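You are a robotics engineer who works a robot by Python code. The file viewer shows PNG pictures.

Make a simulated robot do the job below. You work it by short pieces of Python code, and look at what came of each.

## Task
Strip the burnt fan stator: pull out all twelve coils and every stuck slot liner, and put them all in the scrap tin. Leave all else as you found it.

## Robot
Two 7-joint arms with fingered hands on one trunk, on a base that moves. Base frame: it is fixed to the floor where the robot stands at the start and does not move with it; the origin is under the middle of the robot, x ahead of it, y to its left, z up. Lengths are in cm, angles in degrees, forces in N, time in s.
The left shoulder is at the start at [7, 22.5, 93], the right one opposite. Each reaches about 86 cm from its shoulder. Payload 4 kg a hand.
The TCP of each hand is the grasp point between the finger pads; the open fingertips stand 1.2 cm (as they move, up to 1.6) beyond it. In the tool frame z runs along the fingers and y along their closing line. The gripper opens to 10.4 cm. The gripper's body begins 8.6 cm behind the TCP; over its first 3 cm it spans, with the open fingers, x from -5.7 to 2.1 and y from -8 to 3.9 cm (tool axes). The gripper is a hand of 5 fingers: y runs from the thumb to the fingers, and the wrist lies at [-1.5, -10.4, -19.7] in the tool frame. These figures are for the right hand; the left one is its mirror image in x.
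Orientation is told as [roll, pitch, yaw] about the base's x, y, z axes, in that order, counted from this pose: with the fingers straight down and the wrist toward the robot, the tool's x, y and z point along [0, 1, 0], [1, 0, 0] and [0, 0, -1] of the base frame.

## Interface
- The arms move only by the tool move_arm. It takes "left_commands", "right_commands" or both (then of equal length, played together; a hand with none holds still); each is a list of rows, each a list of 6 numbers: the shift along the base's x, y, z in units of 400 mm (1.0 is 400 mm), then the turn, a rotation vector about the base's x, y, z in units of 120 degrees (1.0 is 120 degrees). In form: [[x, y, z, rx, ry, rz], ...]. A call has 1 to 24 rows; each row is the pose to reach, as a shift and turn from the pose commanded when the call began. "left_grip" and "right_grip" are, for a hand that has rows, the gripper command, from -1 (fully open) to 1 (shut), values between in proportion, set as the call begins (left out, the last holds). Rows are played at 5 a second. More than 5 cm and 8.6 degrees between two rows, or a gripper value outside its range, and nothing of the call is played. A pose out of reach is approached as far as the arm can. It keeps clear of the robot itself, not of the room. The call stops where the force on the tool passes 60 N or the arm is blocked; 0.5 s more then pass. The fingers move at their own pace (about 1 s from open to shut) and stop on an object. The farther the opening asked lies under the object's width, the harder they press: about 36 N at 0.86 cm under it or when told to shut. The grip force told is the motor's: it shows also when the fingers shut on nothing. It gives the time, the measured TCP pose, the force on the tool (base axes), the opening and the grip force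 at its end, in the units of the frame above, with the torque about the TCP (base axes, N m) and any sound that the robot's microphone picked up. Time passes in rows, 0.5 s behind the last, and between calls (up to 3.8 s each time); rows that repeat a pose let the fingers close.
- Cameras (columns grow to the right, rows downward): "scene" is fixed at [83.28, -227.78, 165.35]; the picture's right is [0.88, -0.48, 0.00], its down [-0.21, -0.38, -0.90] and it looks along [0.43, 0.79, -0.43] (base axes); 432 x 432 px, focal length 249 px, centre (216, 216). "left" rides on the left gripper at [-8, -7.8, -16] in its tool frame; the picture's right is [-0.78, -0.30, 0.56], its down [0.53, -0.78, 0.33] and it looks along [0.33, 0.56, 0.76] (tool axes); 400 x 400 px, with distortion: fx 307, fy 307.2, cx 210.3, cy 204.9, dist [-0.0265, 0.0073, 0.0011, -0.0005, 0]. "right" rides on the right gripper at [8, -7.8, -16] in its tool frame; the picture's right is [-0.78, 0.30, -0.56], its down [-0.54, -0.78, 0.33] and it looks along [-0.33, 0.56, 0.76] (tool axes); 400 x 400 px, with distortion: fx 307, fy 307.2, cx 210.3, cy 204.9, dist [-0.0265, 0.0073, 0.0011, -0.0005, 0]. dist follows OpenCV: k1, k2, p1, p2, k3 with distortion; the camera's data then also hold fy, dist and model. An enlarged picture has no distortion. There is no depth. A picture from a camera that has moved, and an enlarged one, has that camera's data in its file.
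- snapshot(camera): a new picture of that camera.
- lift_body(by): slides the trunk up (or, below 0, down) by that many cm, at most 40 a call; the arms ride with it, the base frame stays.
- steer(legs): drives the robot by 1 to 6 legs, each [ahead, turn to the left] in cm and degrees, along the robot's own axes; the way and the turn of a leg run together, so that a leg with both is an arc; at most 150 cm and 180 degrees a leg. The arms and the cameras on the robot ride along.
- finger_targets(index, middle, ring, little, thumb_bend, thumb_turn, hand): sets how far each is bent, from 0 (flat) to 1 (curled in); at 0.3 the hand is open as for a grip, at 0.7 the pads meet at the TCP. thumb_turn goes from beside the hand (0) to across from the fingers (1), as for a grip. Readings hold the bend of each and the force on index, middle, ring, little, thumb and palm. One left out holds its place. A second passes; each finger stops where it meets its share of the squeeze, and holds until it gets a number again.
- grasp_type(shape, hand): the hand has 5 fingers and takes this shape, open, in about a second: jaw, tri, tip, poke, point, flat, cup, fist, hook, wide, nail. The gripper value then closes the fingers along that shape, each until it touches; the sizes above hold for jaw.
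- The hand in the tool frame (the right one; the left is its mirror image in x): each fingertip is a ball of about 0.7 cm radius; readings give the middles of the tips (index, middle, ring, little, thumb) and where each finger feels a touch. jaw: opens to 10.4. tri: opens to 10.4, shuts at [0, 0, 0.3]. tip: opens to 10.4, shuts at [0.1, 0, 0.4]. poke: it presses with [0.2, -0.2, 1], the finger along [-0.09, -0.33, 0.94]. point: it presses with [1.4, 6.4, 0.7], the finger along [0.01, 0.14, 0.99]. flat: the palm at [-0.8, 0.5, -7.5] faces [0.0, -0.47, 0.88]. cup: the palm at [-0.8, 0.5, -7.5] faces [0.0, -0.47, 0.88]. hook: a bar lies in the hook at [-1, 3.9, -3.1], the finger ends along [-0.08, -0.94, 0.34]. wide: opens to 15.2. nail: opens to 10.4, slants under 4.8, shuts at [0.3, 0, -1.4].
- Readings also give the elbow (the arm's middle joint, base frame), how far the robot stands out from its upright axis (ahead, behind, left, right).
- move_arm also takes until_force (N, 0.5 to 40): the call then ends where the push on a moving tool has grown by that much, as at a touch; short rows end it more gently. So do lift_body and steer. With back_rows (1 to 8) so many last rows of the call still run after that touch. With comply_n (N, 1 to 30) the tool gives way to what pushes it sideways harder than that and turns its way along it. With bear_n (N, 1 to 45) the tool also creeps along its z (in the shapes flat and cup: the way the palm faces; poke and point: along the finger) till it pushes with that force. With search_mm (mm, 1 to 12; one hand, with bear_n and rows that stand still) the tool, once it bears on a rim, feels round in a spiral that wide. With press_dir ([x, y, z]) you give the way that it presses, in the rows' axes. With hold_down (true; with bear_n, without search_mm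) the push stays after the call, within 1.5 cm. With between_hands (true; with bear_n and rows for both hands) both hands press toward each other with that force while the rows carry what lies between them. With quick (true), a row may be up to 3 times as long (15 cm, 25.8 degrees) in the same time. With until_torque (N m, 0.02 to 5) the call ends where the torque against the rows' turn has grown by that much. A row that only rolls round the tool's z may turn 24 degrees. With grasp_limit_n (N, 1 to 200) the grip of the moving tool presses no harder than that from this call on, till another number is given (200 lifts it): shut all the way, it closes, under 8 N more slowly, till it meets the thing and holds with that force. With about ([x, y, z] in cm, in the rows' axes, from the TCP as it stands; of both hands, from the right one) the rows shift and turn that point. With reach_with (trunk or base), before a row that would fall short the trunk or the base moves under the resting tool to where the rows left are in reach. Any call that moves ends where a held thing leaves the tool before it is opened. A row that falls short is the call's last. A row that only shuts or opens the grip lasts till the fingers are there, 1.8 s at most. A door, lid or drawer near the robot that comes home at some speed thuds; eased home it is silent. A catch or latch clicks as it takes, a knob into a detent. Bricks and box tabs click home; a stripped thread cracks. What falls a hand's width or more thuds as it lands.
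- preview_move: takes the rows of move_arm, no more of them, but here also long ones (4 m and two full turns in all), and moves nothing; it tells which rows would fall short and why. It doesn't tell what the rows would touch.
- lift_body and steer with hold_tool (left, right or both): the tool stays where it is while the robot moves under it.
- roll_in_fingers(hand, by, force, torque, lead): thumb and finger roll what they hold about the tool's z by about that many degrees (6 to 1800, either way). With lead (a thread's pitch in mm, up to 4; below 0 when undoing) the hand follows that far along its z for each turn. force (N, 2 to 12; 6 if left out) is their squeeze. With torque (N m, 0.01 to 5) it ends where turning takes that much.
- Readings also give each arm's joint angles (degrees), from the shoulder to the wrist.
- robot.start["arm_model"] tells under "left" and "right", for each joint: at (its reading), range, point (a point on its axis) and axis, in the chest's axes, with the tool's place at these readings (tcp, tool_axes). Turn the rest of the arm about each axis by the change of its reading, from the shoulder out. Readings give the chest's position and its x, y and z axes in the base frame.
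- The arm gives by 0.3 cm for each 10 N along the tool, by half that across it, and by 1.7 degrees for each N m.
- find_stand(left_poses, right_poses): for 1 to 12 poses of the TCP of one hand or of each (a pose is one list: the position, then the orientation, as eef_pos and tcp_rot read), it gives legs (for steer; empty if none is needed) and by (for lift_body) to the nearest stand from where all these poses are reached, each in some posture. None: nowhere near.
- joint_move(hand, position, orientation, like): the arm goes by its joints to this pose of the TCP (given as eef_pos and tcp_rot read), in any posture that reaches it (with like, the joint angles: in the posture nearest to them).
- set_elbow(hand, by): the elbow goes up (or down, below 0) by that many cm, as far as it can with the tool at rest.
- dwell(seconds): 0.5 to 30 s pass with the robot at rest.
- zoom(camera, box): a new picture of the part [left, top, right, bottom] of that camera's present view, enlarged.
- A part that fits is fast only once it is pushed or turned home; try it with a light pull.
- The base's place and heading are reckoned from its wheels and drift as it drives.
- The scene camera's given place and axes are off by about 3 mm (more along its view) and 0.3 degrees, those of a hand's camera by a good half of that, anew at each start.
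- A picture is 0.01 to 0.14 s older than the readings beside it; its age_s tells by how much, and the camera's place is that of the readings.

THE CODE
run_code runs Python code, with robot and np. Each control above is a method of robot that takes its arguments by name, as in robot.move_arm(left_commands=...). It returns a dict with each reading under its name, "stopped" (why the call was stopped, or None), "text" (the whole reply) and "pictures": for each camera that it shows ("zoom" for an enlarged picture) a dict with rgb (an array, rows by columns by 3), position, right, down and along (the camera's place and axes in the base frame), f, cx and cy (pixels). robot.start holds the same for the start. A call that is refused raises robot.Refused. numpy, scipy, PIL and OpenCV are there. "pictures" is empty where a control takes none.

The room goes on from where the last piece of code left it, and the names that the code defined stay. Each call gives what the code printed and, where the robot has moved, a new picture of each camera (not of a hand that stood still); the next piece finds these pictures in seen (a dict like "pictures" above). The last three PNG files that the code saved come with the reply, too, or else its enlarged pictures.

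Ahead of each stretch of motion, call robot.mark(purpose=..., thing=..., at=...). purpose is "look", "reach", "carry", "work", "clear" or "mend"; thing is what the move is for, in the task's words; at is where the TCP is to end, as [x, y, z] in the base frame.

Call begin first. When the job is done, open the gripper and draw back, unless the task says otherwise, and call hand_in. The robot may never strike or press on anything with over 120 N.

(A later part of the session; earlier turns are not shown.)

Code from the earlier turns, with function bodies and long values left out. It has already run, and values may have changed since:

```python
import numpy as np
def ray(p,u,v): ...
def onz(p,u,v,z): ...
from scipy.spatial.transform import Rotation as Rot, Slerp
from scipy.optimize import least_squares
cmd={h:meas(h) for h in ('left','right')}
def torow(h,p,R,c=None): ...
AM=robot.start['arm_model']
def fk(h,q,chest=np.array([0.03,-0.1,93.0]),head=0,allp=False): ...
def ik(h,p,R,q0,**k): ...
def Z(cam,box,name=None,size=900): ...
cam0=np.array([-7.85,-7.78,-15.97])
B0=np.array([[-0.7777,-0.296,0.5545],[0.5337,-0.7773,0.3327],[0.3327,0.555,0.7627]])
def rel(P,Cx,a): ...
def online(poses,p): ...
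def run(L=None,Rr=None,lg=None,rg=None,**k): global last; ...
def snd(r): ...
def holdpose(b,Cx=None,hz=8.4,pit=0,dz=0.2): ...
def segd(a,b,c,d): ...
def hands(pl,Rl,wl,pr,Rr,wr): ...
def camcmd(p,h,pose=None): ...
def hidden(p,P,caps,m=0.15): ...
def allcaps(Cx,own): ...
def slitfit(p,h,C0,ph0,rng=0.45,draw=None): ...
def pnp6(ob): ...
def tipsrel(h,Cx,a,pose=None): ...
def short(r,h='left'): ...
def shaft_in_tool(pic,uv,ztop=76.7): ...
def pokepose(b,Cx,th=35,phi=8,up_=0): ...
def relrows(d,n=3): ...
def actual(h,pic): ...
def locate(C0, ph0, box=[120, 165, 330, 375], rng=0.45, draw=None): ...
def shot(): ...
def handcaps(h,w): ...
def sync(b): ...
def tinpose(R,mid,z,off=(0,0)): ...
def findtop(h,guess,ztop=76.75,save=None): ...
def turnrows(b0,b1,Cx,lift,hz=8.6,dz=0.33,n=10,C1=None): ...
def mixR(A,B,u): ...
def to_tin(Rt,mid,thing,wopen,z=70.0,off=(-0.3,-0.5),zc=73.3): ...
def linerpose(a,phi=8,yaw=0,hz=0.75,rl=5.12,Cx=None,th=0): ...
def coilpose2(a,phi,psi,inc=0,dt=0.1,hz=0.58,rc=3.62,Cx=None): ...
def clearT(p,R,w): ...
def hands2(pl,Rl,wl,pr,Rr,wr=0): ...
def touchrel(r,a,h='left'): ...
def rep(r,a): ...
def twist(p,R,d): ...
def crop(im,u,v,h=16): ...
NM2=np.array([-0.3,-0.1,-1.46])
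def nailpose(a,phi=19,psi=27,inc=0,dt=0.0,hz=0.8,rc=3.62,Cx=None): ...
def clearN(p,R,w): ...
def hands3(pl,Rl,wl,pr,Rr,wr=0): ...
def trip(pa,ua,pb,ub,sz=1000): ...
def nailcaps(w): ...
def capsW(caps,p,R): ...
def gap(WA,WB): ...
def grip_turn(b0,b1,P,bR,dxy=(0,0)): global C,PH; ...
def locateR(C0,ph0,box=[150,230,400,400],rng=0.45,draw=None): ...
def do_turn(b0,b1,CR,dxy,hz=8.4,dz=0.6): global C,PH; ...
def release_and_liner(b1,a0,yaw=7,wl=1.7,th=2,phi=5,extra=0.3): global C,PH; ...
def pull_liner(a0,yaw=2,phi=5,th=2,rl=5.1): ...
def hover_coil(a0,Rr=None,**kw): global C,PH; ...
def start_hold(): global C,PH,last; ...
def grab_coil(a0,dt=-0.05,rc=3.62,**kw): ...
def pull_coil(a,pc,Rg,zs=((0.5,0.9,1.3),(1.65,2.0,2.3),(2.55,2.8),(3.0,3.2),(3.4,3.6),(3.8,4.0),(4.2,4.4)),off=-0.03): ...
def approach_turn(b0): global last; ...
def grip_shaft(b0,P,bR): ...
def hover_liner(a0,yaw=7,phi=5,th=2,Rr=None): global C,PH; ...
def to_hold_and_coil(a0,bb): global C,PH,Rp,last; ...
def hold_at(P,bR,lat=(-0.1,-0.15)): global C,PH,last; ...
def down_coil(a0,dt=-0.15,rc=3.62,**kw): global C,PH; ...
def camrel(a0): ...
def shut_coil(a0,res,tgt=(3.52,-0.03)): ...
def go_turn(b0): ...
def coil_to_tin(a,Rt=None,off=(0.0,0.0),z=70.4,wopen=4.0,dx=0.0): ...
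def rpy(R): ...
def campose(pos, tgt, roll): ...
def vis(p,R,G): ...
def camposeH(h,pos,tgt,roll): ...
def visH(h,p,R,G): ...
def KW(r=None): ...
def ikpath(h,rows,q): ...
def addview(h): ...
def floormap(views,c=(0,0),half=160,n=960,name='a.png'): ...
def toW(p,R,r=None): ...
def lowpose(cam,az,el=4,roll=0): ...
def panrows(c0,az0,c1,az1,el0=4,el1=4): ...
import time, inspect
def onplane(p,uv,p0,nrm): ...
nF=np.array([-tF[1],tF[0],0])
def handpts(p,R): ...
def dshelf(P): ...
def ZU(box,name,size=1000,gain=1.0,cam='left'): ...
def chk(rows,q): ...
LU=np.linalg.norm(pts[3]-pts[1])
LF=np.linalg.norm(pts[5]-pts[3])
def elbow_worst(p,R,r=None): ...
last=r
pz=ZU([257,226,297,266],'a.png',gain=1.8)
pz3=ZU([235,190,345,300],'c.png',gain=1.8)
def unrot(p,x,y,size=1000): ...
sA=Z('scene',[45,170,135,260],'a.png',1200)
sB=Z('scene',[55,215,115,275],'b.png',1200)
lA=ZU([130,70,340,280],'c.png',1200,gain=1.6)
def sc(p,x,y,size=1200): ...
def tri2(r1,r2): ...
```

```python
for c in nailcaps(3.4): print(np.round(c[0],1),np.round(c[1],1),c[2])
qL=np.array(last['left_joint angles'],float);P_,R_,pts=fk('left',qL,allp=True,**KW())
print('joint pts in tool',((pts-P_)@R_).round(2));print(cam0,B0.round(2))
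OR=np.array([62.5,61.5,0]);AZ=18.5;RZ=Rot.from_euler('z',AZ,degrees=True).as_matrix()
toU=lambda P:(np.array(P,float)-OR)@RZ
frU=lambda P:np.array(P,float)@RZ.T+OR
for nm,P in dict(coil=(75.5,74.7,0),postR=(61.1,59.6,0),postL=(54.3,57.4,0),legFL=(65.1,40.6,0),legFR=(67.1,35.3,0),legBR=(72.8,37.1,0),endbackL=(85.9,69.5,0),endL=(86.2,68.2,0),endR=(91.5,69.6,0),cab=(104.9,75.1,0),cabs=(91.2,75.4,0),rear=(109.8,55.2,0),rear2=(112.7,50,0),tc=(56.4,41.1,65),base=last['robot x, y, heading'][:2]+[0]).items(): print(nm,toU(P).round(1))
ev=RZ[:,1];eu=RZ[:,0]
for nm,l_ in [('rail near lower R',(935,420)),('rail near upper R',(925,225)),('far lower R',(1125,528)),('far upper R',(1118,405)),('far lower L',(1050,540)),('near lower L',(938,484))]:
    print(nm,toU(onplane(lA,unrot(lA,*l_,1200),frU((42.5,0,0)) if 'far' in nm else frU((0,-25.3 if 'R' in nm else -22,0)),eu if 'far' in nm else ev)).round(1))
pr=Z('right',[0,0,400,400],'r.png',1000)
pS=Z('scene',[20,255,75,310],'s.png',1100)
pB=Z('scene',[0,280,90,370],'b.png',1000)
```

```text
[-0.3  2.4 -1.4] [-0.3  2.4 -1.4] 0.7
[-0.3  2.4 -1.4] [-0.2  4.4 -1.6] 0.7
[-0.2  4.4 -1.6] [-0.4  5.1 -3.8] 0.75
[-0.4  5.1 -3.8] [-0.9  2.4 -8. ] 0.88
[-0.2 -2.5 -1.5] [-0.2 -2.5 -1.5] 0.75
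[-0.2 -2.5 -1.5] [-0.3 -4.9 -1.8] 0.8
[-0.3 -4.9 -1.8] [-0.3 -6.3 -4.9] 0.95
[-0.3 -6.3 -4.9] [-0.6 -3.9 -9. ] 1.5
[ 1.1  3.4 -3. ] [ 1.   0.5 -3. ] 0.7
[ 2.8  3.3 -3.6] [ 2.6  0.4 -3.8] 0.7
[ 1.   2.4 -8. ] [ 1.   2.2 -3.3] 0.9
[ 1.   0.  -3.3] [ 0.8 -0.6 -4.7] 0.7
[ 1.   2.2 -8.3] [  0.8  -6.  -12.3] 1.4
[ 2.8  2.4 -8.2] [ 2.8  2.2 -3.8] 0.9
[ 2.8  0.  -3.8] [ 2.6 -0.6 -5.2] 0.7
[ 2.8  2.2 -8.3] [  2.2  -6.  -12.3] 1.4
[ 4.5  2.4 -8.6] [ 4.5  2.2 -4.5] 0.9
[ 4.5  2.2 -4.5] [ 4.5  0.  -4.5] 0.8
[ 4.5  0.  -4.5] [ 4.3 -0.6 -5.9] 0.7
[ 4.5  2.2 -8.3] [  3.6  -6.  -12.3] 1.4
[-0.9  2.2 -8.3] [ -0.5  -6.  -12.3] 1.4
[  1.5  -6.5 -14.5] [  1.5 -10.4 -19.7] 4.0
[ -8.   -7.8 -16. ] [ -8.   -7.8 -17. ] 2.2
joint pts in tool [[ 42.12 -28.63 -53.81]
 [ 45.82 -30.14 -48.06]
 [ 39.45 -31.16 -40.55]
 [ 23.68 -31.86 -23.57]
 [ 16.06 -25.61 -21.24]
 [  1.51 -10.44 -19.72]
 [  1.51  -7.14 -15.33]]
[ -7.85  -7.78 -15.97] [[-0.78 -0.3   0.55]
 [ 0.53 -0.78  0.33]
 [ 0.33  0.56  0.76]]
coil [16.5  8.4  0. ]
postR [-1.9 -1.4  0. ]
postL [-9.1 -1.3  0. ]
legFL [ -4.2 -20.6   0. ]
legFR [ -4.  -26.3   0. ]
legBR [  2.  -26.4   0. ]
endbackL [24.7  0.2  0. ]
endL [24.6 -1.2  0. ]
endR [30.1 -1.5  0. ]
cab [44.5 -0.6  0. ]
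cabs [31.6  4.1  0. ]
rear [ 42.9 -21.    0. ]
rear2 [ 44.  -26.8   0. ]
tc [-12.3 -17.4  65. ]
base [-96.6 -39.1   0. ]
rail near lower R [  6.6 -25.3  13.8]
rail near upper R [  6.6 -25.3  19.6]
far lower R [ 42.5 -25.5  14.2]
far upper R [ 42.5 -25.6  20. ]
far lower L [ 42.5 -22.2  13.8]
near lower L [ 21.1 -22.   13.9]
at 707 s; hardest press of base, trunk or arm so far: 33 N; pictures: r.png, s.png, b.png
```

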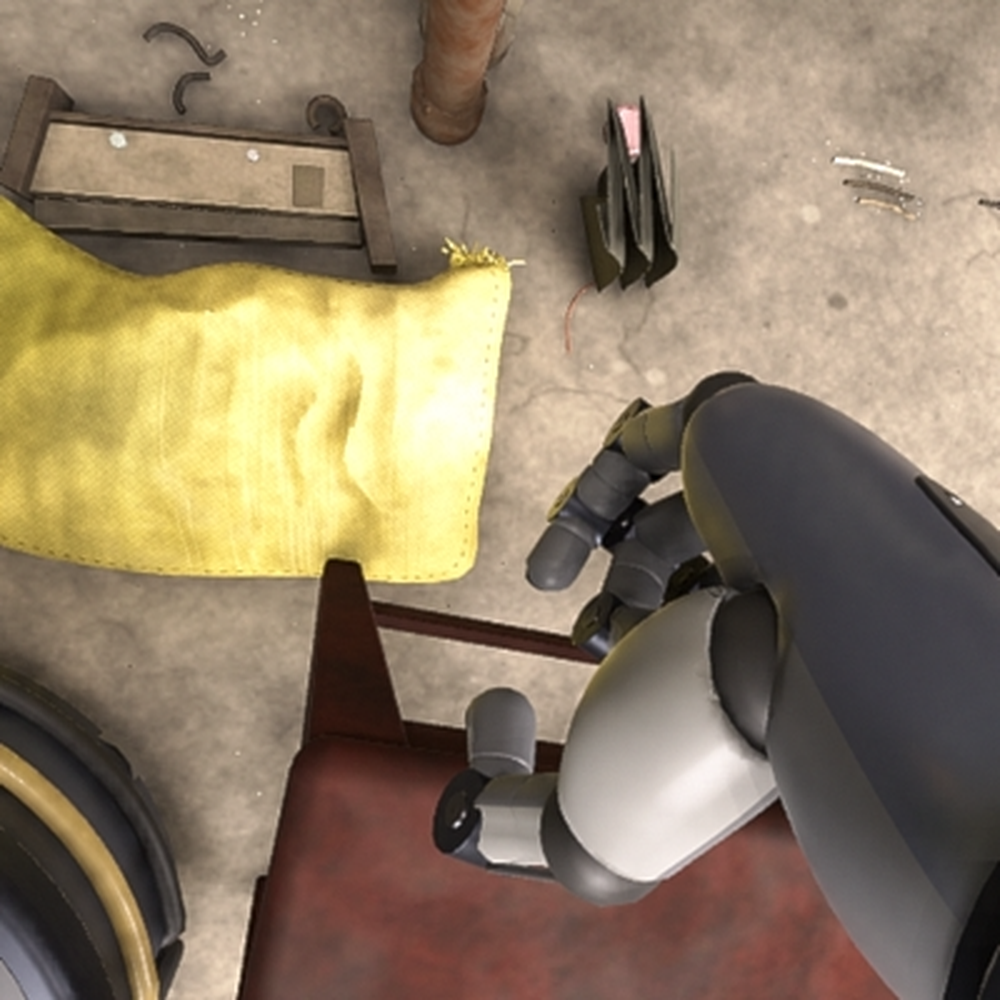

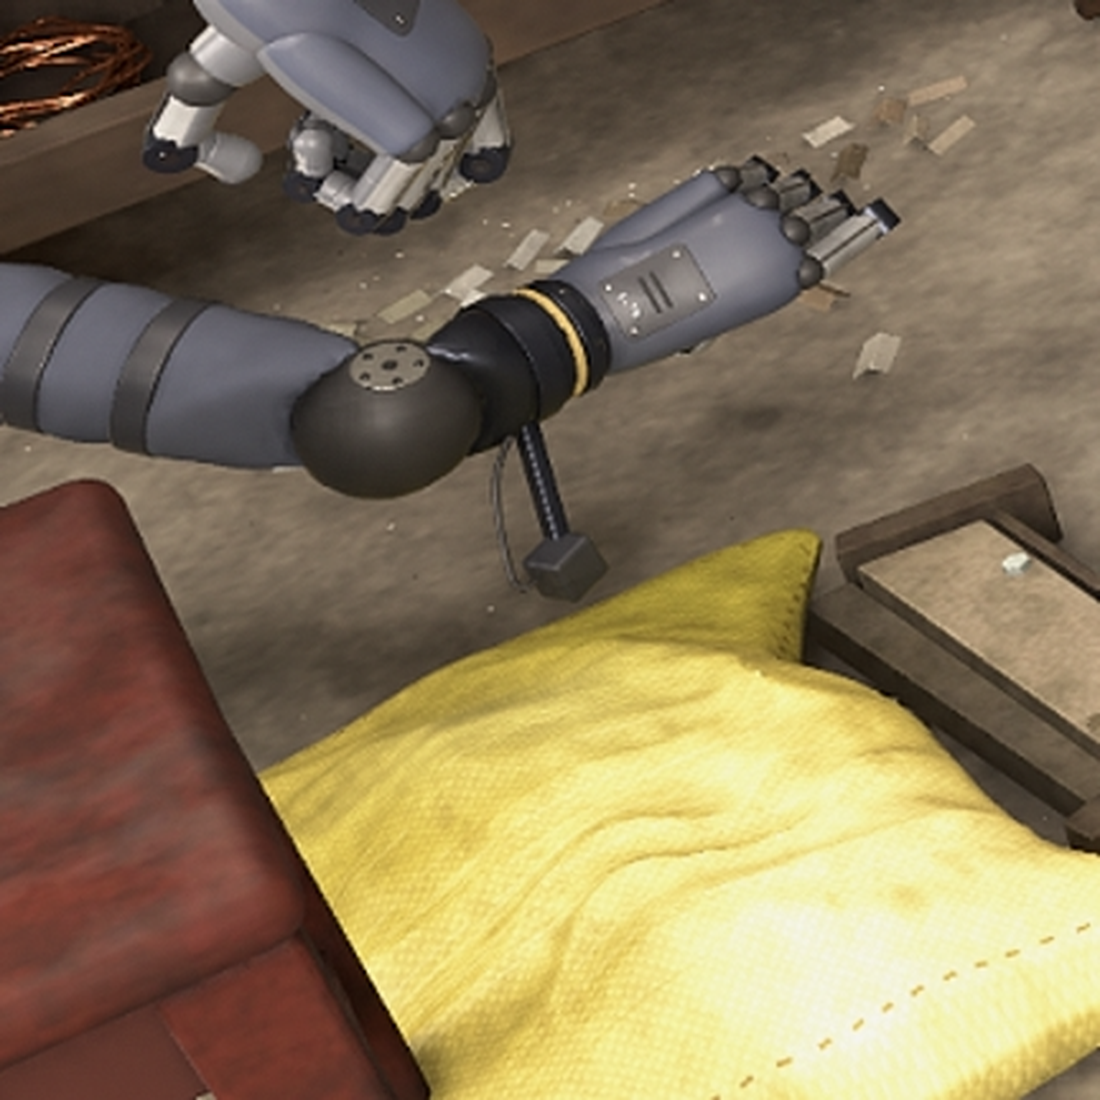

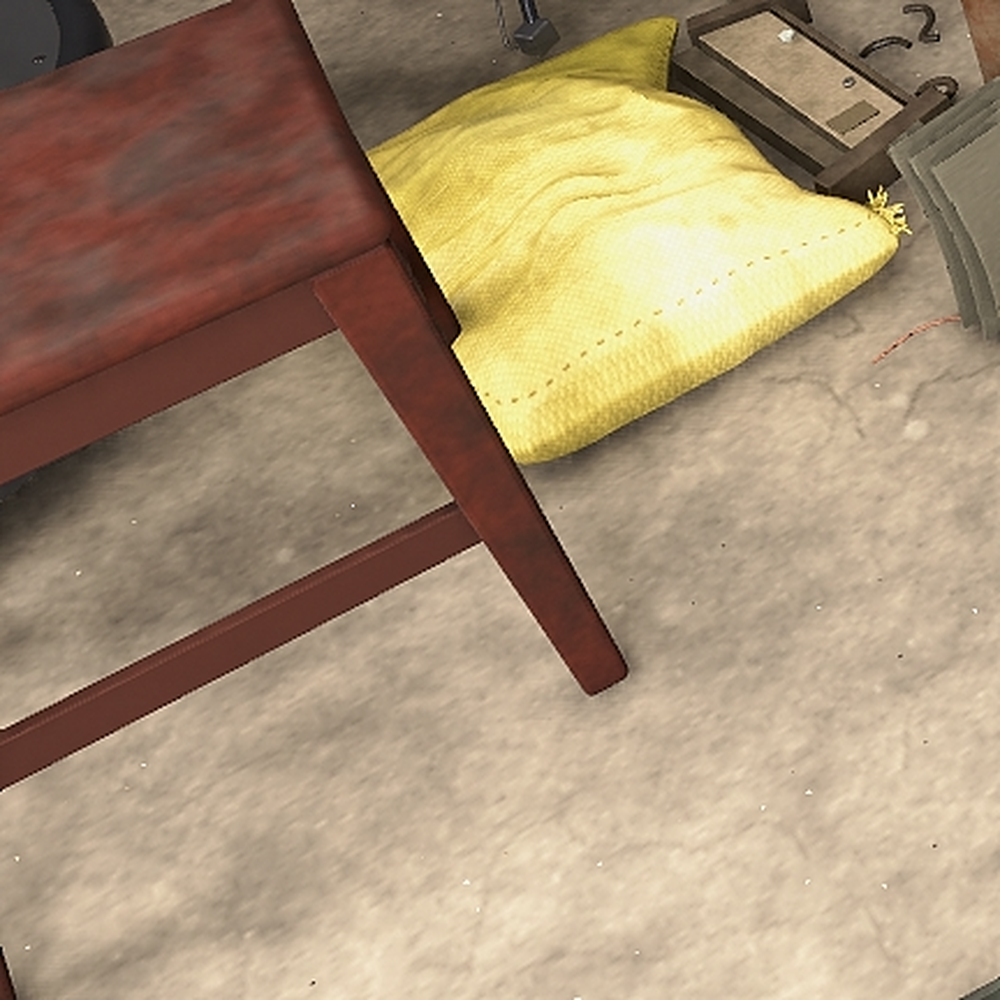

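```python
print('stool leg',[toU(onz(pr,*sc(pr,*xy,1000),z_)).round(1) for xy,z_ in [((326,561),9),((358,563),9),((303,750),42),((255,880),45)]],toU(onz(pB,*sc(pB,590,695,1000),0)).round(1))
OB={'rail':(-120,30,0,40,9.7,14.7),'shelfin':(-120,30,0.5,40,14.7,35),'mid':(-120,30,0,40,35,58),'top':(-120,30,-1.4,40,57,63),'post':(-9.1,-1.9,-1.4,0,-5,58),'end':(24.6,30.2,-1.4,0.2,-5,58),'cab':(31,60,-0.8,60,-5,75),
    'leg':(-4.2,2,-26.5,-20.6,-5,61),'side':(2,43,-25.5,-22,13.8,20),'ttop':(-12.3,50,-150,-17.4,61.3,65),'apron':(-3,45,-140,-21.5,53,61.5)}
OBn=list(OB);OBa=np.array([OB[k] for k in OBn]);OBlo=OBa[:,[0,2,4]];OBhi=OBa[:,[1,3,5]]
def sdf(P):
    q=np.maximum(OBlo[None]-P[:,None],P[:,None]-OBhi[None]);return np.linalg.norm(np.maximum(q,0),axis=2)+np.minimum(q.max(2),0)
def spheres(L,step=1.0):
    P=[];Rr_=[];N=[]
    for nm,a,b,r1,r2 in L:
        a=np.array(a,float);b=np.array(b,float);n=max(1,int(np.ceil(np.linalg.norm(b-a)/step)))
        for s in np.linspace(0,1,n+1):P.append(a+(b-a)*s);Rr_.append(r1+(r2-r1)*s);N.append(nm)
    return np.array(P),np.array(Rr_),N
WRc=np.array([1.51,-10.44,-19.72]);AXf=np.array([0,0.6,0.8])
BODY=[('wrist',WRc,WRc,3.8,3.8),('flange',WRc+3*AXf,WRc+8.2*AXf,3.2,3.2),('cam',[-8.3,-8.5,-17],[-8.3,-8.5,-17],2.2,2.2),('rod',[-7,-8.3,-16.7],[-1,-7.5,-16],0.8,0.8)]
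BODY+=[('palm',[x0,-3.6,-11.0],[x1,2.2,-8.3],1.7,1.4) for x0,x1 in ((-0.2,-0.9),(1.0,0.9),(2.2,2.7),(3.4,4.4))]
def rakeshape(tips=((-0.6,5.9,0.3),(1.1,5.9,0.4),(2.8,6,0),(4.3,5.7,-1.9)),thumb=(-4.5,3.5,-5.5)):
    L=list(BODY)
    for x,t in zip((-0.9,0.9,2.7,4.5),tips):
        m=np.array([x,2.4,-8.1]);t=np.array(t,float);d=t-m;n=np.array([0,d[2],-d[1]]);n/=np.linalg.norm(n)
        a=m+0.5*d+1.45*n;b=m+0.78*d+1.25*n
        L+=[('fing',m,a,0.95,0.85),('fing',a,b,0.85,0.75),('tip',b,t,0.75,0.7)]
    L+=[('thumb',[-1.5,-3.3,-10],[-4.3,-1.5,-7.5],1.6,1.2),('thumb',[-4.3,-1.5,-7.5],thumb,1.1,0.8)]
    return spheres(L)
def nailshape(w=3.0):
    L=list(BODY)+[('tip' if i in(0,1,4,5) else 'fing',a,b,r_,r_) for i,(a,b,r_) in enumerate(nailcaps(w)) if r_!=1.4 and r_<2]
    return spheres(L)
SR=rakeshape();SN=nailshape()
Rdown=np.array([[0,1,0],[1,0,0],[0,0,-1.]])
def ori(psi,th,rho=0):
    # room frame: yaw psi of the hand's forward direction, pitch th (0 = tool z down), roll rho about the wrist-to-fingers line (+ = camera up)
    ax=np.array([0,0.69,0.72]);ax/=np.linalg.norm(ax)
    return Rot.from_euler('z',psi,degrees=True).as_matrix()@Rot.from_euler('y',-th,degrees=True).as_matrix()@Rdown@Rot.from_rotvec(-ax*np.radians(rho)).as_matrix()
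R_=ori(0,32,40);print('cam rel wrist',(R_@(cam0-WRc)).round(1),(ori(0,32)@(cam0-WRc)).round(1),(ori(0,32)@(np.array([1.1,5.9,.4])-WRc)).round(1))
def handclear(w,R,S):
    P=(S[0]-WRc)@R.T+w;D=sdf(P)-S[1][:,None];fl=P[:,2]-S[1]+np.array([5 if n=='tip' else 0 for n in S[2]])
    return np.c_[D,fl]
def elbow(sh,w,sw):
    d=np.linalg.norm(w-sh);u=(w-sh)/d;a=(LU**2-LF**2+d*d)/(2*d);rad=np.sqrt(max(LU**2-a*a,1e-4))
    o=np.cross([0,0,1.],u);o/=np.linalg.norm(o);up=np.cross(u,o)
    return sh+a*u+rad*(np.cos(np.radians(sw))*o+np.sin(np.radians(sw))*up)
def swivel(sh,e,w):
    u=(w-sh)/np.linalg.norm(w-sh);o=np.cross([0,0,1.],u);o/=np.linalg.norm(o);up=np.cross(u,o);return np.degrees(np.arctan2((e-sh)@up,(e-sh)@o))
ss=np.linspace(0,1,9)[:,None];rA=np.r_[np.linspace(5.5,5,9),np.array([5.5,5,4.6,4.4,4.2,4.1,4,3.8,3.6])]
def armclear(sh,w,sw):
    e=elbow(sh,w,sw);return sdf(np.r_[sh+(e-sh)*ss,e+(w-e)*ss])-rA[:,None]
def report(sh,w,R,S,sws=(-70,-35,0,30)):
    D=handclear(w,R,S);i,j=np.unravel_index(D.argmin(),D.shape);s='hand %.1f %s-%s | d %.1f |'%(D.min(),S[2][i],(OBn+['floor'])[j],np.linalg.norm(w-sh))
    for sw in sws:
        A=armclear(sh,w,sw);i,j=np.unravel_index(A.argmin(),A.shape);s+=' %d: %.1f %s'%(sw,A.min(),OBn[j])
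    return s
for q_,kw in [([20.2,17.8,-43.2,64.9,115.2,60.6,-127.6],KW()),([34.2,27.5,-83.6,71.6,72.9,20.7,-77.0],dict(chest=np.array([-16.56,-6.28,54.7]),head=20.2)),([29.1,27.2,-73.3,72,60,15.4,-71],dict(chest=np.array([-16.56,-6.28,54.7]),head=20.2)),([49.5,-6.7,-117.4,46.6,58.7,27.5,-46.4],dict(chest=np.array([-16.56,-6.28,54.7]),head=20.2))]:
    pts=toU(fk('left',np.array(q_),allp=True,**kw)[2]);sw=swivel(pts[1],pts[3],pts[5]);print('swivel',sw.round(),'clear',armclear(pts[1],pts[5],sw).min().round(1),np.linalg.norm(pts[5]-pts[1]).round(1))
```

```text
stool leg [array([-59.7, -72. ,   9. ]), array([-59.5, -74.5,   9. ]), array([-61.1, -73.9,  42. ]), array([-64.5, -73.2,  45. ])] [ -62.4 -105.9    0. ]
cam rel wrist [ 5.8 -7.6  4.2] [ 4.2 -9.4 -1.8] [24.5 -0.4 -8.4]
swivel -49.0 clear 8.7 56.2
swivel -14.0 clear -2.5 54.3
swivel -23.0 clear -2.3 54.1
swivel 1.0 clear 9.8 60.4
at 707 s; hardest press of base, trunk or arm so far: 33 N; pictures: none, as the robot has not moved
```

```python
TIPM=np.array([1.1,5.9,0.4]);COIL=np.array([16.5,8.4,0.45]);HD=-4.0
hdv=np.array([np.cos(np.radians(HD)),np.sin(np.radians(HD)),0])
def shoulder(ub): 
    b=np.array([-96.6,-39.1,0])+hdv*(ub+96.6)/hdv[0];return b+Rot.from_euler('z',HD,degrees=True).apply([7,22.5,50.5])
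def pen(D,m): return np.maximum(m-D,0)
def hpen(w,R,S,m):
    D=handclear(w,R,S);return pen(D.min(0),m)
def apen(sh,w,m,sws=(-60,-30,10)):
    return np.concatenate([pen(armclear(sh,w,sw).min(0),m) for sw in sws])
NS=7;NK=5;DMAX=62.3
def unpack(x):
    ub=x[0];X=x[1:].reshape(-1,6);return ub,X
def res(x,m=2.2):
    ub,X=unpack(x);sh=shoulder(ub);r=[]
    Xs=np.vstack([X[:1]]+[np.array([(X[i]+X[i+1])/2,X[i+1]]) for i in range(len(X)-1)])
    for k,y in enumerate(Xs):
        w=y[:3];R=ori(*y[3:]);r+=[hpen(w,R,SR,m)**1.5,0.6*apen(sh,w,m)**1.5,[3*max(np.linalg.norm(w-sh)-DMAX,0)]]
        T=(np.array([[-0.6,5.9,0.3],[1.1,5.9,0.4],[2.8,6,0]])-WRc)@R.T+w
        if k<=2*(NS-1): r.append(3*pen(T[:,2],2.2))
        if k==2*(NS-1) or k==2*NS: r.append(4*(T[1,:2]-RK0[:2]))
        if k>=2*NS:
            r.append(6*(T[:,2]-0.9)*[1,1,0.4])
    for s in np.arange(3,36,3): r+=[0.6*hpen(X[0,:3]-s*hdv,ori(*X[0,3:]),SR,m+0.5)**1.5]
    T=np.array([ori(*y[3:])@(TIPM-WRc)+y[:3] for y in X])
    for k in range(NS+1,NS+NK+1):
        d=T[k,:2]-T[k-1,:2];a=np.radians((X[k,3]+X[k-1,3])/2);r.append([2*(d[1]+RV/NK),2*max(abs(-d[0]*np.sin(a)+d[1]*np.cos(a))-0.3*np.linalg.norm(d),0)])
    sc_=np.array([1,1,1,.3,.3,.3]);r.append(0.05*(np.diff(X,axis=0)*sc_).ravel());r.append(0.12*(np.diff(X[:NS],2,axis=0)*sc_).ravel());r.append(0.12*(np.diff(X[NS:],2,axis=0)*sc_).ravel())
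    return np.concatenate([np.ravel(v) for v in r])
RK0=COIL+2.4*np.array([np.cos(np.radians(62)),np.sin(np.radians(62)),0]);RV=13
X0=[np.array([0.5,-11,12,0,32,45])*(1-s)+np.array([3.5,-10,10.5,56,33,0])*s for s in np.linspace(0,1,NS)]+[np.array([3.5,-10,9,56,33,0])*(1-s)+np.array([8,-16,22,65,-5,0])*s for s in np.linspace(0,1,NK+1)]
t0=time.time();sol=least_squares(res,np.r_[-49,np.ravel(X0)],max_nfev=25);print(time.time()-t0,sol.cost)
ub,X=unpack(sol.x);sh=shoulder(ub);print(ub,sh.round(1))
for y in X: print(y.round(1),(ori(*y[3:])@(TIPM-WRc)+y[:3]).round(1),report(sh,y[:3],ori(*y[3:]),SR))
print([handclear(X[0,:3]-s*hdv,ori(*X[0,3:]),SR).min().round(1) for s in range(0,40,3)])
```

```text
50.594825744628906 10.268105567786323
-50.81545335317851 [-42.3 -20.3  50.5]
[ 1.4 -8.8  7.6 -4.8 40.8 51.7] [ 26.8 -12.9   4.1] hand 2.7 palm-floor | d 62.3 | -70: 4.2 post -35: 3.4 post 0: 2.1 shelfin 30: 2.4 shelfin
[ 1.  -9.8  7.   5.2 40.4 36.7] [26.6 -9.   2.9] hand 2.2 flange-floor | d 62.3 | -70: 5.0 post -35: 4.2 post 0: 2.5 shelfin 30: 2.9 shelfin
[  0.4 -12.1   7.   14.9  40.4  22.7] [25.4 -6.7  2.6] hand 2.0 flange-floor | d 61.5 | -70: 4.3 leg -35: 4.5 shelfin 0: 2.2 shelfin 30: 2.8 shelfin
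[ -0.2 -14.6   7.2  25.9  40.   11.9] [23.  -4.3  2.4] hand 2.1 flange-floor | d 60.6 | -70: 2.1 leg -35: 2.4 leg 0: 2.1 shelfin 30: 2.4 leg
[ -0.2 -14.7   7.2  37.9  39.8   4.7] [20.3  0.5  2.2] hand 2.1 flange-floor | d 60.7 | -70: 2.1 leg -35: 2.3 leg 0: 2.1 shelfin 30: 2.3 leg
[  0.5 -12.3   7.   45.8  40.2   1. ] [18.6  5.6  2.2] hand 1.9 palm-rail | d 61.5 | -70: 4.1 leg -35: 4.6 shelfin 0: 2.3 shelfin 30: 2.9 shelfin
[ 0.9 -8.7  7.1 49.9 40.  -0. ] [17.6 10.5  2.2] hand 1.8 palm-rail | d 62.3 | -70: 4.1 post -35: 3.4 post 0: 2.0 shelfin 30: 2.3 shelfin
[ 1.7 -8.6  7.9 51.3 35.1  1.7] [17.6 10.5  0.8] hand 1.9 flange-rail | d 62.3 | -70: 4.0 post -35: 3.3 post 0: 2.0 shelfin 30: 2.3 post
[  2.9 -12.4   8.3  56.4  34.1   1.4] [17.   8.1  0.8] hand 2.1 thumb-floor | d 62.3 | -70: 3.7 leg -35: 4.7 leg 0: 3.8 shelfin 30: 4.3 shelfin
[  3.7 -14.9  10.1  59.1  29.8   2.2] [16.5  5.6  0.8] hand 1.8 palm-rail | d 61.4 | -70: 1.6 leg -35: 2.3 leg 0: 2.3 leg 30: 2.3 leg
[  5.6 -16.3  14.6  63.1  18.7   6.8] [16.2  3.   0.8] hand 1.1 palm-rail | d 60.0 | -70: 0.7 leg -35: 1.4 leg 0: 1.7 leg 30: 1.7 leg
[  8.9 -16.3  19.4  69.3   5.1   6.1] [15.9  0.4  0.8] hand 1.4 fing-rail | d 60.1 | -70: 0.6 leg -35: 2.0 leg 0: 1.6 mid 30: 2.1 side
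[ 11.2 -15.8  22.4  73.1  -5.6   2.4] [15.9 -2.2  0.8] hand 2.0 fing-rail | d 60.6 | -70: 1.1 leg -35: 2.6 leg 0: 2.0 mid 30: 2.7 post
[np.float64(2.7), np.float64(2.7), np.float64(2.7), np.float64(2.7), np.float64(2.7), np.float64(2.7), np.float64(2.7), np.float64(2.7), np.float64(2.7), np.float64(2.7), np.float64(2.7), np.float64(2.7), np.float64(2.7), np.float64(2.7)]
at 707 s; hardest press of base, trunk or arm so far: 33 N; pictures: none, as the robot has not moved
```

```python
print(NM2)
def pinchU(c,psi,tilt,lean=0,z=0.85):
    R=Rot.from_euler('z',psi,degrees=True).as_matrix()@Rot.from_euler('y',-lean,degrees=True).as_matrix()@Rdown@Rot.from_euler('y',tilt,degrees=True).as_matrix()
    p=np.array([c[0],c[1],z])-R@np.array([-0.25,0,-1.46]);return R@WRc+p,R
w,R=pinchU((0,0),0,30);print('tilt30 cam',(R@(cam0-WRc)+w).round(1),w.round(1))
for cv_ in (8.4,6,4,2,0,-2,-4.5):
    best=[]
    for psi in range(40,140,10):
        for tilt in range(-50,51,10):
            w,R=pinchU((15.5,cv_),psi,tilt);D=handclear(w,R,SN);best.append((round(D[:,:-1].min(),1),round(D[:,-1].min(),1),psi,tilt,w.round(0).tolist()))
    best=[b for b in best if b[1]>-0.3];best.sort(reverse=True)
    print(cv_,[tuple(float(v) for v in b[:4]) for b in best[:5]],'| psi<=90',[b for b in best if b[2]<=80][0])
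# joints along the path
def chestW(ub):
    b=np.array([-96.6,-39.1,0])+hdv*(ub+96.6)/hdv[0];return dict(chest=frU(b)+[0,0,50.5],head=AZ+HD)
def poseW(w,R): return frU(np.array(w)-R@WRc),RZ@R
def iksw(p,R,sw,q0,kw):
    lo,hi=np.array(AM['left']['range']).T
    def f(q):
        P,Rt,pts=fk('left',q,allp=True,**kw);return np.r_[P-p,Rot.from_matrix(Rt@R.T).as_rotvec()*20,(swivel(pts[1],pts[3],pts[5])-sw)*0.02]
    s=least_squares(f,np.clip(q0,lo+1.1,hi-1.1),bounds=(lo+1,hi-1));return s.x,np.linalg.norm(s.fun)
for sw in (-60,-20):
    q=np.array([35,10,-50,35,60,40,-30.])
    for y in X:
        q,e=iksw(*poseW(y[:3],ori(*y[3:])),sw,q,chestW(ub));print(sw,q.round(),round(e,2))
```

```text
[-0.3  -0.1  -1.46]
tilt30 cam [ -7.8 -13.8   9.6] [-10.4  -7.6  17.5]
8.4 [(-2.1, 0.1, 40.0, 50.0), (-2.3, 0.1, 50.0, 50.0), (-2.9, 0.1, 60.0, 50.0), (-3.1, 0.2, 130.0, -30.0), (-3.1, 0.2, 120.0, -30.0)] | psi<=90 (np.float64(-2.1), np.float64(0.1), 40, 50, [16.0, -8.0, 14.0])
6 [(-1.1, 0.2, 130.0, -30.0), (-1.1, 0.2, 120.0, -30.0), (-1.5, 0.2, 110.0, -30.0), (-1.6, 0.1, 40.0, 50.0), (-1.8, 0.2, 120.0, -20.0)] | psi<=90 (np.float64(-1.6), np.float64(0.1), 40, 50, [16.0, -11.0, 14.0])
4 [(-0.4, 0.2, 130.0, -30.0), (-0.5, 0.2, 120.0, -30.0), (-0.7, 0.2, 110.0, -30.0), (-1.0, 0.2, 100.0, -30.0), (-1.2, 0.1, 40.0, 50.0)] | psi<=90 (np.float64(-1.2), np.float64(0.1), 40, 50, [16.0, -13.0, 14.0])
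2 [(0.3, 0.2, 130.0, -30.0), (0.2, 0.2, 120.0, -30.0), (-0.1, 0.2, 110.0, -30.0), (-0.3, 0.2, 100.0, -30.0), (-0.5, 0.2, 130.0, -20.0)] | psi<=90 (np.float64(-0.9), np.float64(0.1), 50, 50, [19.0, -14.0, 14.0])
0 [(1.1, 0.2, 130.0, -30.0), (0.9, 0.2, 120.0, -30.0), (0.7, 0.2, 110.0, -30.0), (0.4, 0.2, 100.0, -30.0), (0.3, 0.2, 130.0, -20.0)] | psi<=90 (np.float64(-0.1), np.float64(0.2), 80, -30, [3.0, -8.0, 16.0])
-2 [(1.6, 0.2, 120.0, -30.0), (1.4, 0.2, 130.0, -30.0), (1.4, 0.2, 110.0, -30.0), (1.2, 0.2, 130.0, -20.0), (1.2, 0.2, 100.0, -30.0)] | psi<=90 (np.float64(0.7), np.float64(0.2), 80, -30, [3.0, -10.0, 16.0])
-4.5 [(2.3, 0.2, 130.0, -10.0), (2.1, 0.2, 120.0, -10.0), (2.1, 0.2, 90.0, -30.0), (2.0, 0.2, 100.0, -20.0), (1.9, 0.2, 110.0, -10.0)] | psi<=90 (np.float64(1.8), np.float64(0.2), 80, -30, [3.0, -13.0, 16.0])
-60 [ 28.  18. -12.  34. -17.  23.  88.] 0.0
-60 [ 28.  17. -13.  34.  15.  17.  45.] 0.0
-60 [ 25.  16. -15.  40.  65.  19. -14.] 0.0
-60 [ 23.  15. -17.  45.  95.  30. -50.] 0.0
-60 [ 23.  15. -17.  45. 104.  41. -63.] 0.0
-60 [ 25.  16. -15.  40. 105.  46. -64.] 0.0
-60 [ 28.  18. -12.  34. 103.  44. -63.] 0.0
-60 [ 29.  18. -12.  34. 112.  43. -67.] 0.0
-60 [ 30.  16. -17.  34. 118.  52. -69.] 0.0
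-60 [ 30.  15. -19.  41. 128.  58. -75.] 0.0
-60 [ 31.  16. -20.  48. 146.  65. -81.] 0.0
-60 [ 37.  17. -21.  48. 163.  74. -87.] 0.0
-60 [ 40.  12.  -8.  45. 163.  77. -98.] 0.29
-20 [ 35.  27. -53.  34.  47.  26.  60.] 0.0
-20 [ 34.  26. -54.  34.  75.  26.  22.] 0.0
-20 [ 33.  27. -56.  40. 105.  32. -17.] 0.0
-20 [ 32.  27. -58.  45. 125.  45. -42.] 0.0
-20 [ 32.  27. -58.  45. 135.  55. -52.] 0.0
-20 [ 33.  27. -56.  40. 137.  57. -55.] 0.0
-20 [ 34.  27. -53.  34. 137.  55. -55.] 0.0
-20 [ 35.  27. -53.  34. 143.  53. -57.] 0.0
-20 [ 38.  25. -58.  34. 151.  60. -59.] 0.0
-20 [ 39.  25. -60.  41. 160.  66. -62.] 0.0
-20 [ 36.  24. -43.  48. 163.  69. -72.] 0.34
-20 [ 37.  17. -21.  48. 163.  74. -87.] 0.8
-20 [ 40.  12.  -8.  45. 163.  77. -98.] 1.09
at 707 s; hardest press of base, trunk or arm so far: 33 N; pictures: none, as the robot has not moved
```

```python
def j56(sh,w,R,sw):
    e=elbow(sh,w,sw);f=(w-e)/np.linalg.norm(w-e);n=np.cross(e-sh,f);n/=np.linalg.norm(n);b=np.cross(n,f);a=R@AXf
    return np.degrees(np.arctan2(-a@n,a@b))%360,np.degrees(np.arccos(a@f))
for sw in (-60,-20): print([np.round(j56(sh,y[:3],ori(*y[3:]),sw)).tolist() for y in X])
def tipsb(b):
    s=(b-0.3)/0.4;out=[]
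    for t0_,t1_ in zip(((-0.6,5.9,0.3),(1.1,5.9,0.4),(2.8,6,0),(4.3,5.7,-1.9)),((-0.6,0.7,0.4),(1.1,0.7,0.4),(2.7,0.8,0),(4.2,1,-1.2))):
        m=np.array([2.4,-8.1]);a=np.array(t0_[1:])-m;c=np.array(t1_[1:])-m
        r_=np.linalg.norm(a)*(1-s)+np.linalg.norm(c)*s;an=np.arctan2(a[0],a[1])*(1-s)+np.arctan2(c[0],c[1])*s
        out.append((t0_[0],m[0]+r_*np.sin(an),m[1]+r_*np.cos(an)))
    return np.array(out)
def setHD(a):
    global HD,hdv
    HD=a;hdv=np.array([np.cos(np.radians(HD)),np.sin(np.radians(HD)),0])
def rakeres(x,sh,S,T3,vend,m=2.0):
    X=x.reshape(-1,6);r=[]
    Xs=np.vstack([X[:1]]+[np.array([(X[i]+X[i+1])/2,X[i+1]]) for i in range(len(X)-1)])
    for k,y in enumerate(Xs):
        w=y[:3];R=ori(*y[3:]);r+=[hpen(w,R,S,m)**1.5,0.6*apen(sh,w,m,(-80,-55,-25))**1.5,[3*max(np.linalg.norm(w-sh)-DMAX,0)],[0.15*max(j56(sh,w,R,-55)[0]-J5M,0)]]
        T=(T3-WRc)@R.T+w;r.append(6*(T[:,2]-0.9)*[0.8,1,0.4])
        if k==0:r.append(4*(T[1,:2]-RK0[:2]))
    T=np.array([ori(*y[3:])@(T3[1]-WRc)+y[:3] for y in X]);n=len(X)-1
    for k in range(1,n+1):
        d=T[k,:2]-T[k-1,:2];a=np.radians((X[k,3]+X[k-1,3])/2);r.append([3*(d[1]+(RK0[1]-vend)/n),2*max(abs(-d[0]*np.sin(a)+d[1]*np.cos(a))-0.3*np.linalg.norm(d),0)])
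    sc_=np.array([1,1,1,.3,.3,.3]);r.append(0.03*(np.diff(X,axis=0)*sc_).ravel());r.append(0.1*(np.diff(X,2,axis=0)*sc_).ravel())
    return np.concatenate([np.ravel(v) for v in r])
J5M=150
```

```text
[[345.0, 27.0], [13.0, 21.0], [56.0, 20.0], [89.0, 30.0], [100.0, 40.0], [102.0, 45.0], [100.0, 44.0], [108.0, 42.0], [116.0, 50.0], [126.0, 56.0], [145.0, 62.0], [163.0, 70.0], [175.0, 75.0]]
[[42.0, 29.0], [68.0, 27.0], [99.0, 32.0], [122.0, 43.0], [133.0, 52.0], [135.0, 55.0], [135.0, 52.0], [142.0, 50.0], [150.0, 57.0], [159.0, 63.0], [176.0, 67.0], [195.0, 71.0], [209.0, 72.0]]
at 707 s; hardest press of base, trunk or arm so far: 33 N; pictures: none, as the robot has not moved
```

```python
t0=time.time();SOL={}
for hd_,ub_,b_ in [(-2,-51,0.3),(-2,-51,0.45),(-2,-47,0.45),(-2,-47,0.3),(0,-49,0.45)]:
    setHD(hd_);sh=shoulder(ub_);T4=tipsb(b_);S=rakeshape(T4)
    x0=np.ravel([np.array([3.5,-9,9,54,35,0])*(1-s)+np.array([6,-16,19,60,5,0])*s for s in np.linspace(0,1,6)])
    s_=least_squares(rakeres,x0,args=(sh,S,T4[:3],-1.5),max_nfev=14);Xr=s_.x.reshape(-1,6);SOL[(hd_,ub_,b_)]=Xr
    print(hd_,ub_,b_,sh.round(1),round(s_.cost,1),round(time.time()-t0))
    for y in Xr: print('  ',y.round(1),(ori(*y[3:])@(T4[1]-WRc)+y[:3]).round(1),report(sh,y[:3],ori(*y[3:]),S,(-80,-55,-25)),np.round(j56(sh,y[:3],ori(*y[3:]),-55)))
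```

```text
-2 -51 0.3 [-43.2 -18.5  50.5] 13.0 7
   [ 0.9 -7.8  7.8 48.8 35.4  2.1] [17.7 10.7  0.8] hand 1.6 flange-rail | d 62.3 | -80: 3.2 post -55: 2.8 post -25: 1.8 shelfin [111.  42.]
   [  2.5 -11.1   8.8  54.3  32.8   2.1] [17.3  8.7  0.8] hand 2.1 palm-rail | d 62.3 | -80: 4.8 leg -55: 5.5 post -25: 3.2 shelfin [121.  49.]
   [  3.1 -13.5   9.1  56.4  32.2   1.9] [17.1  6.6  0.8] hand 2.1 palm-rail | d 62.3 | -80: 2.7 leg -55: 3.4 leg -25: 3.6 leg [125.  54.]
   [  2.8 -14.8  10.5  55.2  28.9   2.4] [17.   4.6  0.8] hand 1.8 palm-rail | d 61.1 | -80: 1.6 leg -55: 2.2 leg -25: 2.2 leg [132.  56.]
   [  3.6 -15.5  13.9  55.7  20.3   7. ] [16.8  2.5  0.8] hand 1.2 palm-rail | d 59.5 | -80: 1.1 leg -55: 1.7 leg -25: 1.3 shelfin [146.  59.]
   [  5.5 -16.2  17.4  58.8  10.7   9.6] [16.4  0.3  0.8] hand 1.4 cam-side | d 58.9 | -80: 0.6 leg -55: 1.3 leg -25: 1.0 shelfin [160.  65.]
-2 -51 0.45 [-43.2 -18.5  50.5] 13.4 16
   [ 0.4 -6.4  7.3 45.9 39.9  2.3] [17.6 10.5  0.8] hand 1.1 flange-rail | d 62.5 | -80: 1.9 post -55: 1.6 post -25: 1.0 post [100.  41.]
   [ 0.6 -9.4  7.2 48.5 40.1  2.1] [17.   8.4  0.8] hand 1.6 palm-rail | d 62.2 | -80: 4.7 post -55: 4.2 post -25: 2.4 shelfin [106.  46.]
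   [  1.  -12.3   7.   51.2  40.7   2.2] [16.6  6.2  0.8] hand 1.7 palm-rail | d 62.3 | -80: 3.8 leg -55: 4.6 leg -25: 3.8 shelfin [109.  52.]
   [  1.1 -14.8   6.9  52.4  40.9   2.5] [16.3  4.1  0.8] hand 1.9 palm-rail | d 62.3 | -80: 1.8 leg -55: 2.2 leg -25: 2.2 leg [112.  56.]
   [  0.8 -15.3  10.5  50.6  31.9   7.6] [16.1  2.   0.8] hand 1.2 palm-rail | d 59.5 | -80: 1.5 leg -55: 1.7 leg -25: 1.3 shelfin [128.  55.]
   [  5.2 -16.3  16.9  60.2  14.5  11.2] [15.7 -0.3  0.8] hand 0.9 palm-rail | d 59.0 | -80: 0.5 leg -55: 1.2 leg -25: 1.1 shelfin [155.  65.]
-2 -47 0.45 [-39.2 -18.6  50.5] 15.6 23
   [ 4.4 -9.6  6.9 58.1 40.8  2.2] [17.7 10.7  0.8] hand 1.7 palm-rail | d 62.3 | -80: 5.3 post -55: 4.5 post -25: 2.7 shelfin [111.  55.]
   [  4.9 -12.    7.   59.5  40.6   2.2] [17.7  8.6  0.8] hand 1.6 palm-rail | d 62.3 | -80: 3.5 leg -55: 4.7 leg -25: 3.8 shelfin [114.  58.]
   [  4.9 -14.2   6.8  59.3  41.2   2.3] [17.8  6.5  0.8] hand 1.8 palm-rail | d 62.3 | -80: 1.9 leg -55: 2.9 leg -25: 3.2 leg [115.  61.]
   [  3.7 -15.1   7.6  55.2  39.3   2.8] [17.9  4.4  0.8] hand 1.6 palm-rail | d 60.8 | -80: 1.4 leg -55: 2.2 leg -25: 2.2 leg [117.  60.]
   [  4.8 -16.2  11.5  57.1  29.3   8. ] [17.9  2.3  0.8] hand 1.0 palm-rail | d 58.9 | -80: 0.6 leg -55: 1.3 leg -25: 1.0 shelfin [134.  62.]
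   [  8.6 -16.8  17.   64.6  14.3   9.6] [17.7 -0.   0.8] hand 1.0 palm-rail | d 58.4 | -80: 0.1 leg -55: 1.4 leg -25: 0.8 shelfin [156.  70.]
-2 -47 0.3 [-39.2 -18.6  50.5] 16.7 28
   [  7.7 -11.3  10.2  66.7  29.8   2. ] [17.7 10.7  0.8] hand 1.7 palm-rail | d 62.3 | -80: 3.9 leg -55: 5.3 leg -25: 3.4 shelfin [132.  59.]
   [  7.7 -13.3   9.9  66.3  30.4   2.1] [18.   8.8  0.8] hand 1.8 palm-rail | d 62.3 | -80: 2.5 leg -55: 3.7 leg -25: 4.3 shelfin [131.  61.]
   [  6.8 -14.6   9.9  63.1  30.4   2.1] [18.2  6.8  0.8] hand 1.8 palm-rail | d 61.5 | -80: 1.6 leg -55: 2.7 leg -25: 3.1 leg [132.  62.]
   [  5.5 -15.3  10.9  58.8  27.9   2.9] [18.3  4.8  0.8] hand 1.7 palm-rail | d 59.8 | -80: 1.3 leg -55: 2.1 leg -25: 1.7 shelfin [135.  61.]
   [  7.  -16.3  14.1  60.9  19.9   6.4] [18.3  2.8  0.8] hand 1.2 palm-rail | d 58.9 | -80: 0.5 leg -55: 1.4 leg -25: 1.1 shelfin [147.  65.]
   [  9.1 -16.7  17.8  64.1   9.7   6.3] [18.2  0.6  0.8] hand 1.5 palm-rail | d 58.4 | -80: 0.2 leg -55: 1.5 leg -25: 0.7 shelfin [161.  71.]
0 -49 0.45 [-42.  -16.6  50.5] 14.2 36
   [ 2.1 -8.   7.1 51.3 40.3  2.4] [17.7 10.6  0.8] hand 1.5 flange-rail | d 62.5 | -80: 3.3 post -55: 2.8 post -25: 1.1 shelfin [107.  49.]
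   [  2.3 -10.6   7.   52.9  40.5   2.2] [17.3  8.4  0.8] hand 1.6 palm-rail | d 62.3 | -80: 5.4 leg -55: 4.8 post -25: 2.0 shelfin [111.  53.]
   [  2.4 -13.1   6.9  54.1  40.8   2.2] [17.1  6.2  0.8] hand 1.7 palm-rail | d 62.3 | -80: 3.3 leg -55: 3.9 leg -25: 3.2 shelfin [113.  57.]
   [  2.7 -15.1   8.2  54.9  37.7   3.7] [17.   4.1  0.8] hand 1.5 palm-rail | d 61.6 | -80: 1.7 leg -55: 1.9 leg -25: 1.9 leg [120.  60.]
   [  5.1 -16.3  13.2  59.7  25.   10. ] [16.9  1.9  0.8] hand 0.8 palm-rail | d 60.1 | -80: 0.7 leg -55: 1.2 leg -25: 1.3 shelfin [141.  64.]
   [  7.8 -16.8  17.5  64.1  12.7   7.7] [16.7 -0.5  0.8] hand 1.0 palm-rail | d 59.7 | -80: 0.4 leg -55: 1.3 leg -25: 1.1 shelfin [158.  70.]
at 707 s; hardest press of base, trunk or arm so far: 33 N; pictures: none, as the robot has not moved
```

```python
setHD(-2);UB=-50.5;sh=shoulder(UB)
K0=np.array([1.2,-9.4,7.8,-2,40,42]);print(report(sh,K0[:3],ori(*K0[3:]),SR),[float(handclear(K0[:3]-s*hdv,ori(*K0[3:]),SR)[:,:-1].min().round(1)) for s in range(0,48,3)])
print([float(min(armclear(sh-s*hdv,K0[:3]-s*hdv,sw).min() for sw in (-60,-20,10)).round(1)) for s in range(0,48,6)])
# pass pose in the robot frame
kw=chestW(UB);pW,RW=poseW(K0[:3],ori(*K0[3:]));Rh=Rot.from_euler('z',kw['head'],degrees=True).as_matrix()
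pRob=Rh.T@(pW-kw['chest']);RRob=Rh.T@RW;print('robot frame',pRob.round(1))
k0=KW();Rh0=Rot.from_euler('z',k0['head'],degrees=True).as_matrix();pP=Rh0@pRob+k0['chest'];RP=Rh0@RRob;print(pP.round(1),rpy(RP))
def wristpath(p0,R0,p1,R1,n,bump=np.zeros(3),sh=None):
    sl=Slerp([0,1],Rot.from_matrix([R0,R1]));w0=R0@WRc+p0;w1=R1@WRc+p1;out=[]
    for s in np.linspace(0,1,n+1)[1:]:
        e=0.5*s+0.5*(3*s*s-2*s**3);R=sl(e).as_matrix();w=w0+(w1-w0)*e+bump*np.sin(np.pi*e);out.append((w-R@WRc,R))
    return out
print('turn',np.degrees(Rot.from_matrix(RP@cmd['left'][1].T).magnitude()))
rowsL=wristpath(*cmd['left'],pP,RP,22,np.array([1.5,0,3.]))
qL=np.array(last['left_joint angles'],float);q=qL;shn=toU(fk('left',qL,allp=True,**KW())[2][1])
for p_,R_ in rowsL[::2]+[rowsL[-1]]:
    q,e=ik('left',p_,R_,q,**KW());w=toU(R_@WRc+p_);print(q.round(),round(e,2),report(shn,w,RZ.T@R_,SN,(-50,0)))
qR=np.array(last['right_joint angles'],float);rowsR=[]
for s in np.linspace(0,1,23)[1:]:
    e=0.5*s+0.5*(3*s*s-2*s**3);q=qR.copy();q[0]+=66*e;P_,R_,pts=fk('right',q,allp=True,**KW());rowsR.append((P_,R_))
dP=cmd['right'][0]-fk('right',qR,**KW())[0];print('fk err',dP.round(2));rowsR=[(p+dP,R) for p,R in rowsR]
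print(((np.r_[pts,[P_]]-k0['chest'])@Rh0+[0,0,50.5]).round(0))
print(robot.preview_move(left_commands=[torow('left',*w) for w in rowsL],right_commands=[torow('right',*w) for w in rowsR])['text'])
```

```text
hand 2.3 cam-leg | d 61.9 | -70: 4.5 post -35: 2.8 shelfin 0: 0.6 shelfin 30: 1.1 shelfin [2.3, 1.4, 1.5, 1.6, 2.6, 4.3, 4.0, 3.5, 3.4, 3.3, 3.6, 3.8, 4.6, 4.5, 4.4, 4.3]
[0.6, 0.3, 0.1, -0.1, -0.3, -0.5, -0.7, -0.9]
robot frame [ 71.5  27.9 -48.5]
[52.8 26.6  6.1] [np.float64(-48.458584175426765), np.float64(-27.286005369378156), np.float64(37.028368038180204)]
turn 97.88407969598731
[  21.   18.  -43.   64.  116.   59. -125.] 0.0 hand 3.0 cam-floor | d 56.4 | -50: 8.9 shelfin 0: 6.4 mid
[  21.   18.  -41.   64.  118.   55. -121.] 0.0 hand 4.1 cam-floor | d 56.4 | -50: 8.7 shelfin 0: 5.8 mid
[  22.   19.  -40.   64.  120.   50. -115.] 0.0 hand 4.2 fing-floor | d 56.5 | -50: 8.4 shelfin 0: 5.2 mid
[  22.   20.  -38.   63.  123.   44. -109.] 0.0 hand 3.8 fing-floor | d 56.7 | -50: 8.2 shelfin 0: 4.6 mid
[  23.   20.  -36.   61.  125.   38. -101.] 0.0 hand 3.5 fing-floor | d 57.1 | -50: 8.0 shelfin 0: 4.1 mid
[ 24.  20. -33.  59. 124.  30. -92.] 0.0 hand 3.3 fing-floor | d 57.6 | -50: 7.9 shelfin 0: 3.8 mid
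[ 24.  19. -30.  56. 120.  22. -80.] 0.0 hand 3.3 fing-floor | d 58.4 | -50: 7.9 shelfin 0: 3.7 mid
[ 24.  18. -26.  52. 108.  14. -60.] 0.0 hand 3.3 fing-floor | d 59.2 | -50: 8.0 shelfin 0: 3.9 mid
[ 29.  23. -38.  48.  90.  15. -23.] 0.01 hand 3.5 fing-floor | d 60.1 | -50: 8.2 shelfin 0: 4.3 mid
[ 33.  26. -52.  43.  80.  19.   7.] 0.0 hand 3.8 fing-floor | d 61.0 | -50: 8.5 shelfin 0: 4.9 mid
[ 36.  26. -60.  39.  74.  24.  27.] 0.0 hand 4.2 fing-floor | d 61.7 | -50: 8.9 shelfin 0: 5.6 mid
[ 37.  26. -63.  37.  72.  25.  33.] 0.0 hand 4.3 fing-floor | d 61.9 | -50: 9.1 shelfin 0: 5.9 mid
fk err [-0.04  0.08 -0.01]
[[  7. -16.  51.]
 [  7. -22.  51.]
 [  4. -30.  57.]
 [ -1. -45.  74.]
 [  2. -42.  83.]
 [  8. -33. 101.]
 [ 14. -32.  99.]
 [ 28. -28.  90.]]
every row is in reach
left fingertips at the last pose, as now bent (base frame): [[53.5, 28.3, 8.2], [49.1, 29.0, 8.2], [48.1, 30.4, 7.5], [47.4, 31.4, 7.1], [49.9, 25.8, 6.0]]
right fingertips at the last pose, as now bent (base frame): [[14.1, -32.3, 96.4], [10.4, -34.1, 97.7], [9.8, -35.9, 97.9], [9.5, -37.2, 98.1], [10.2, -32.3, 94.3]]
at 707 s; hardest press of base, trunk or arm so far: 33 N; pictures: scene
```

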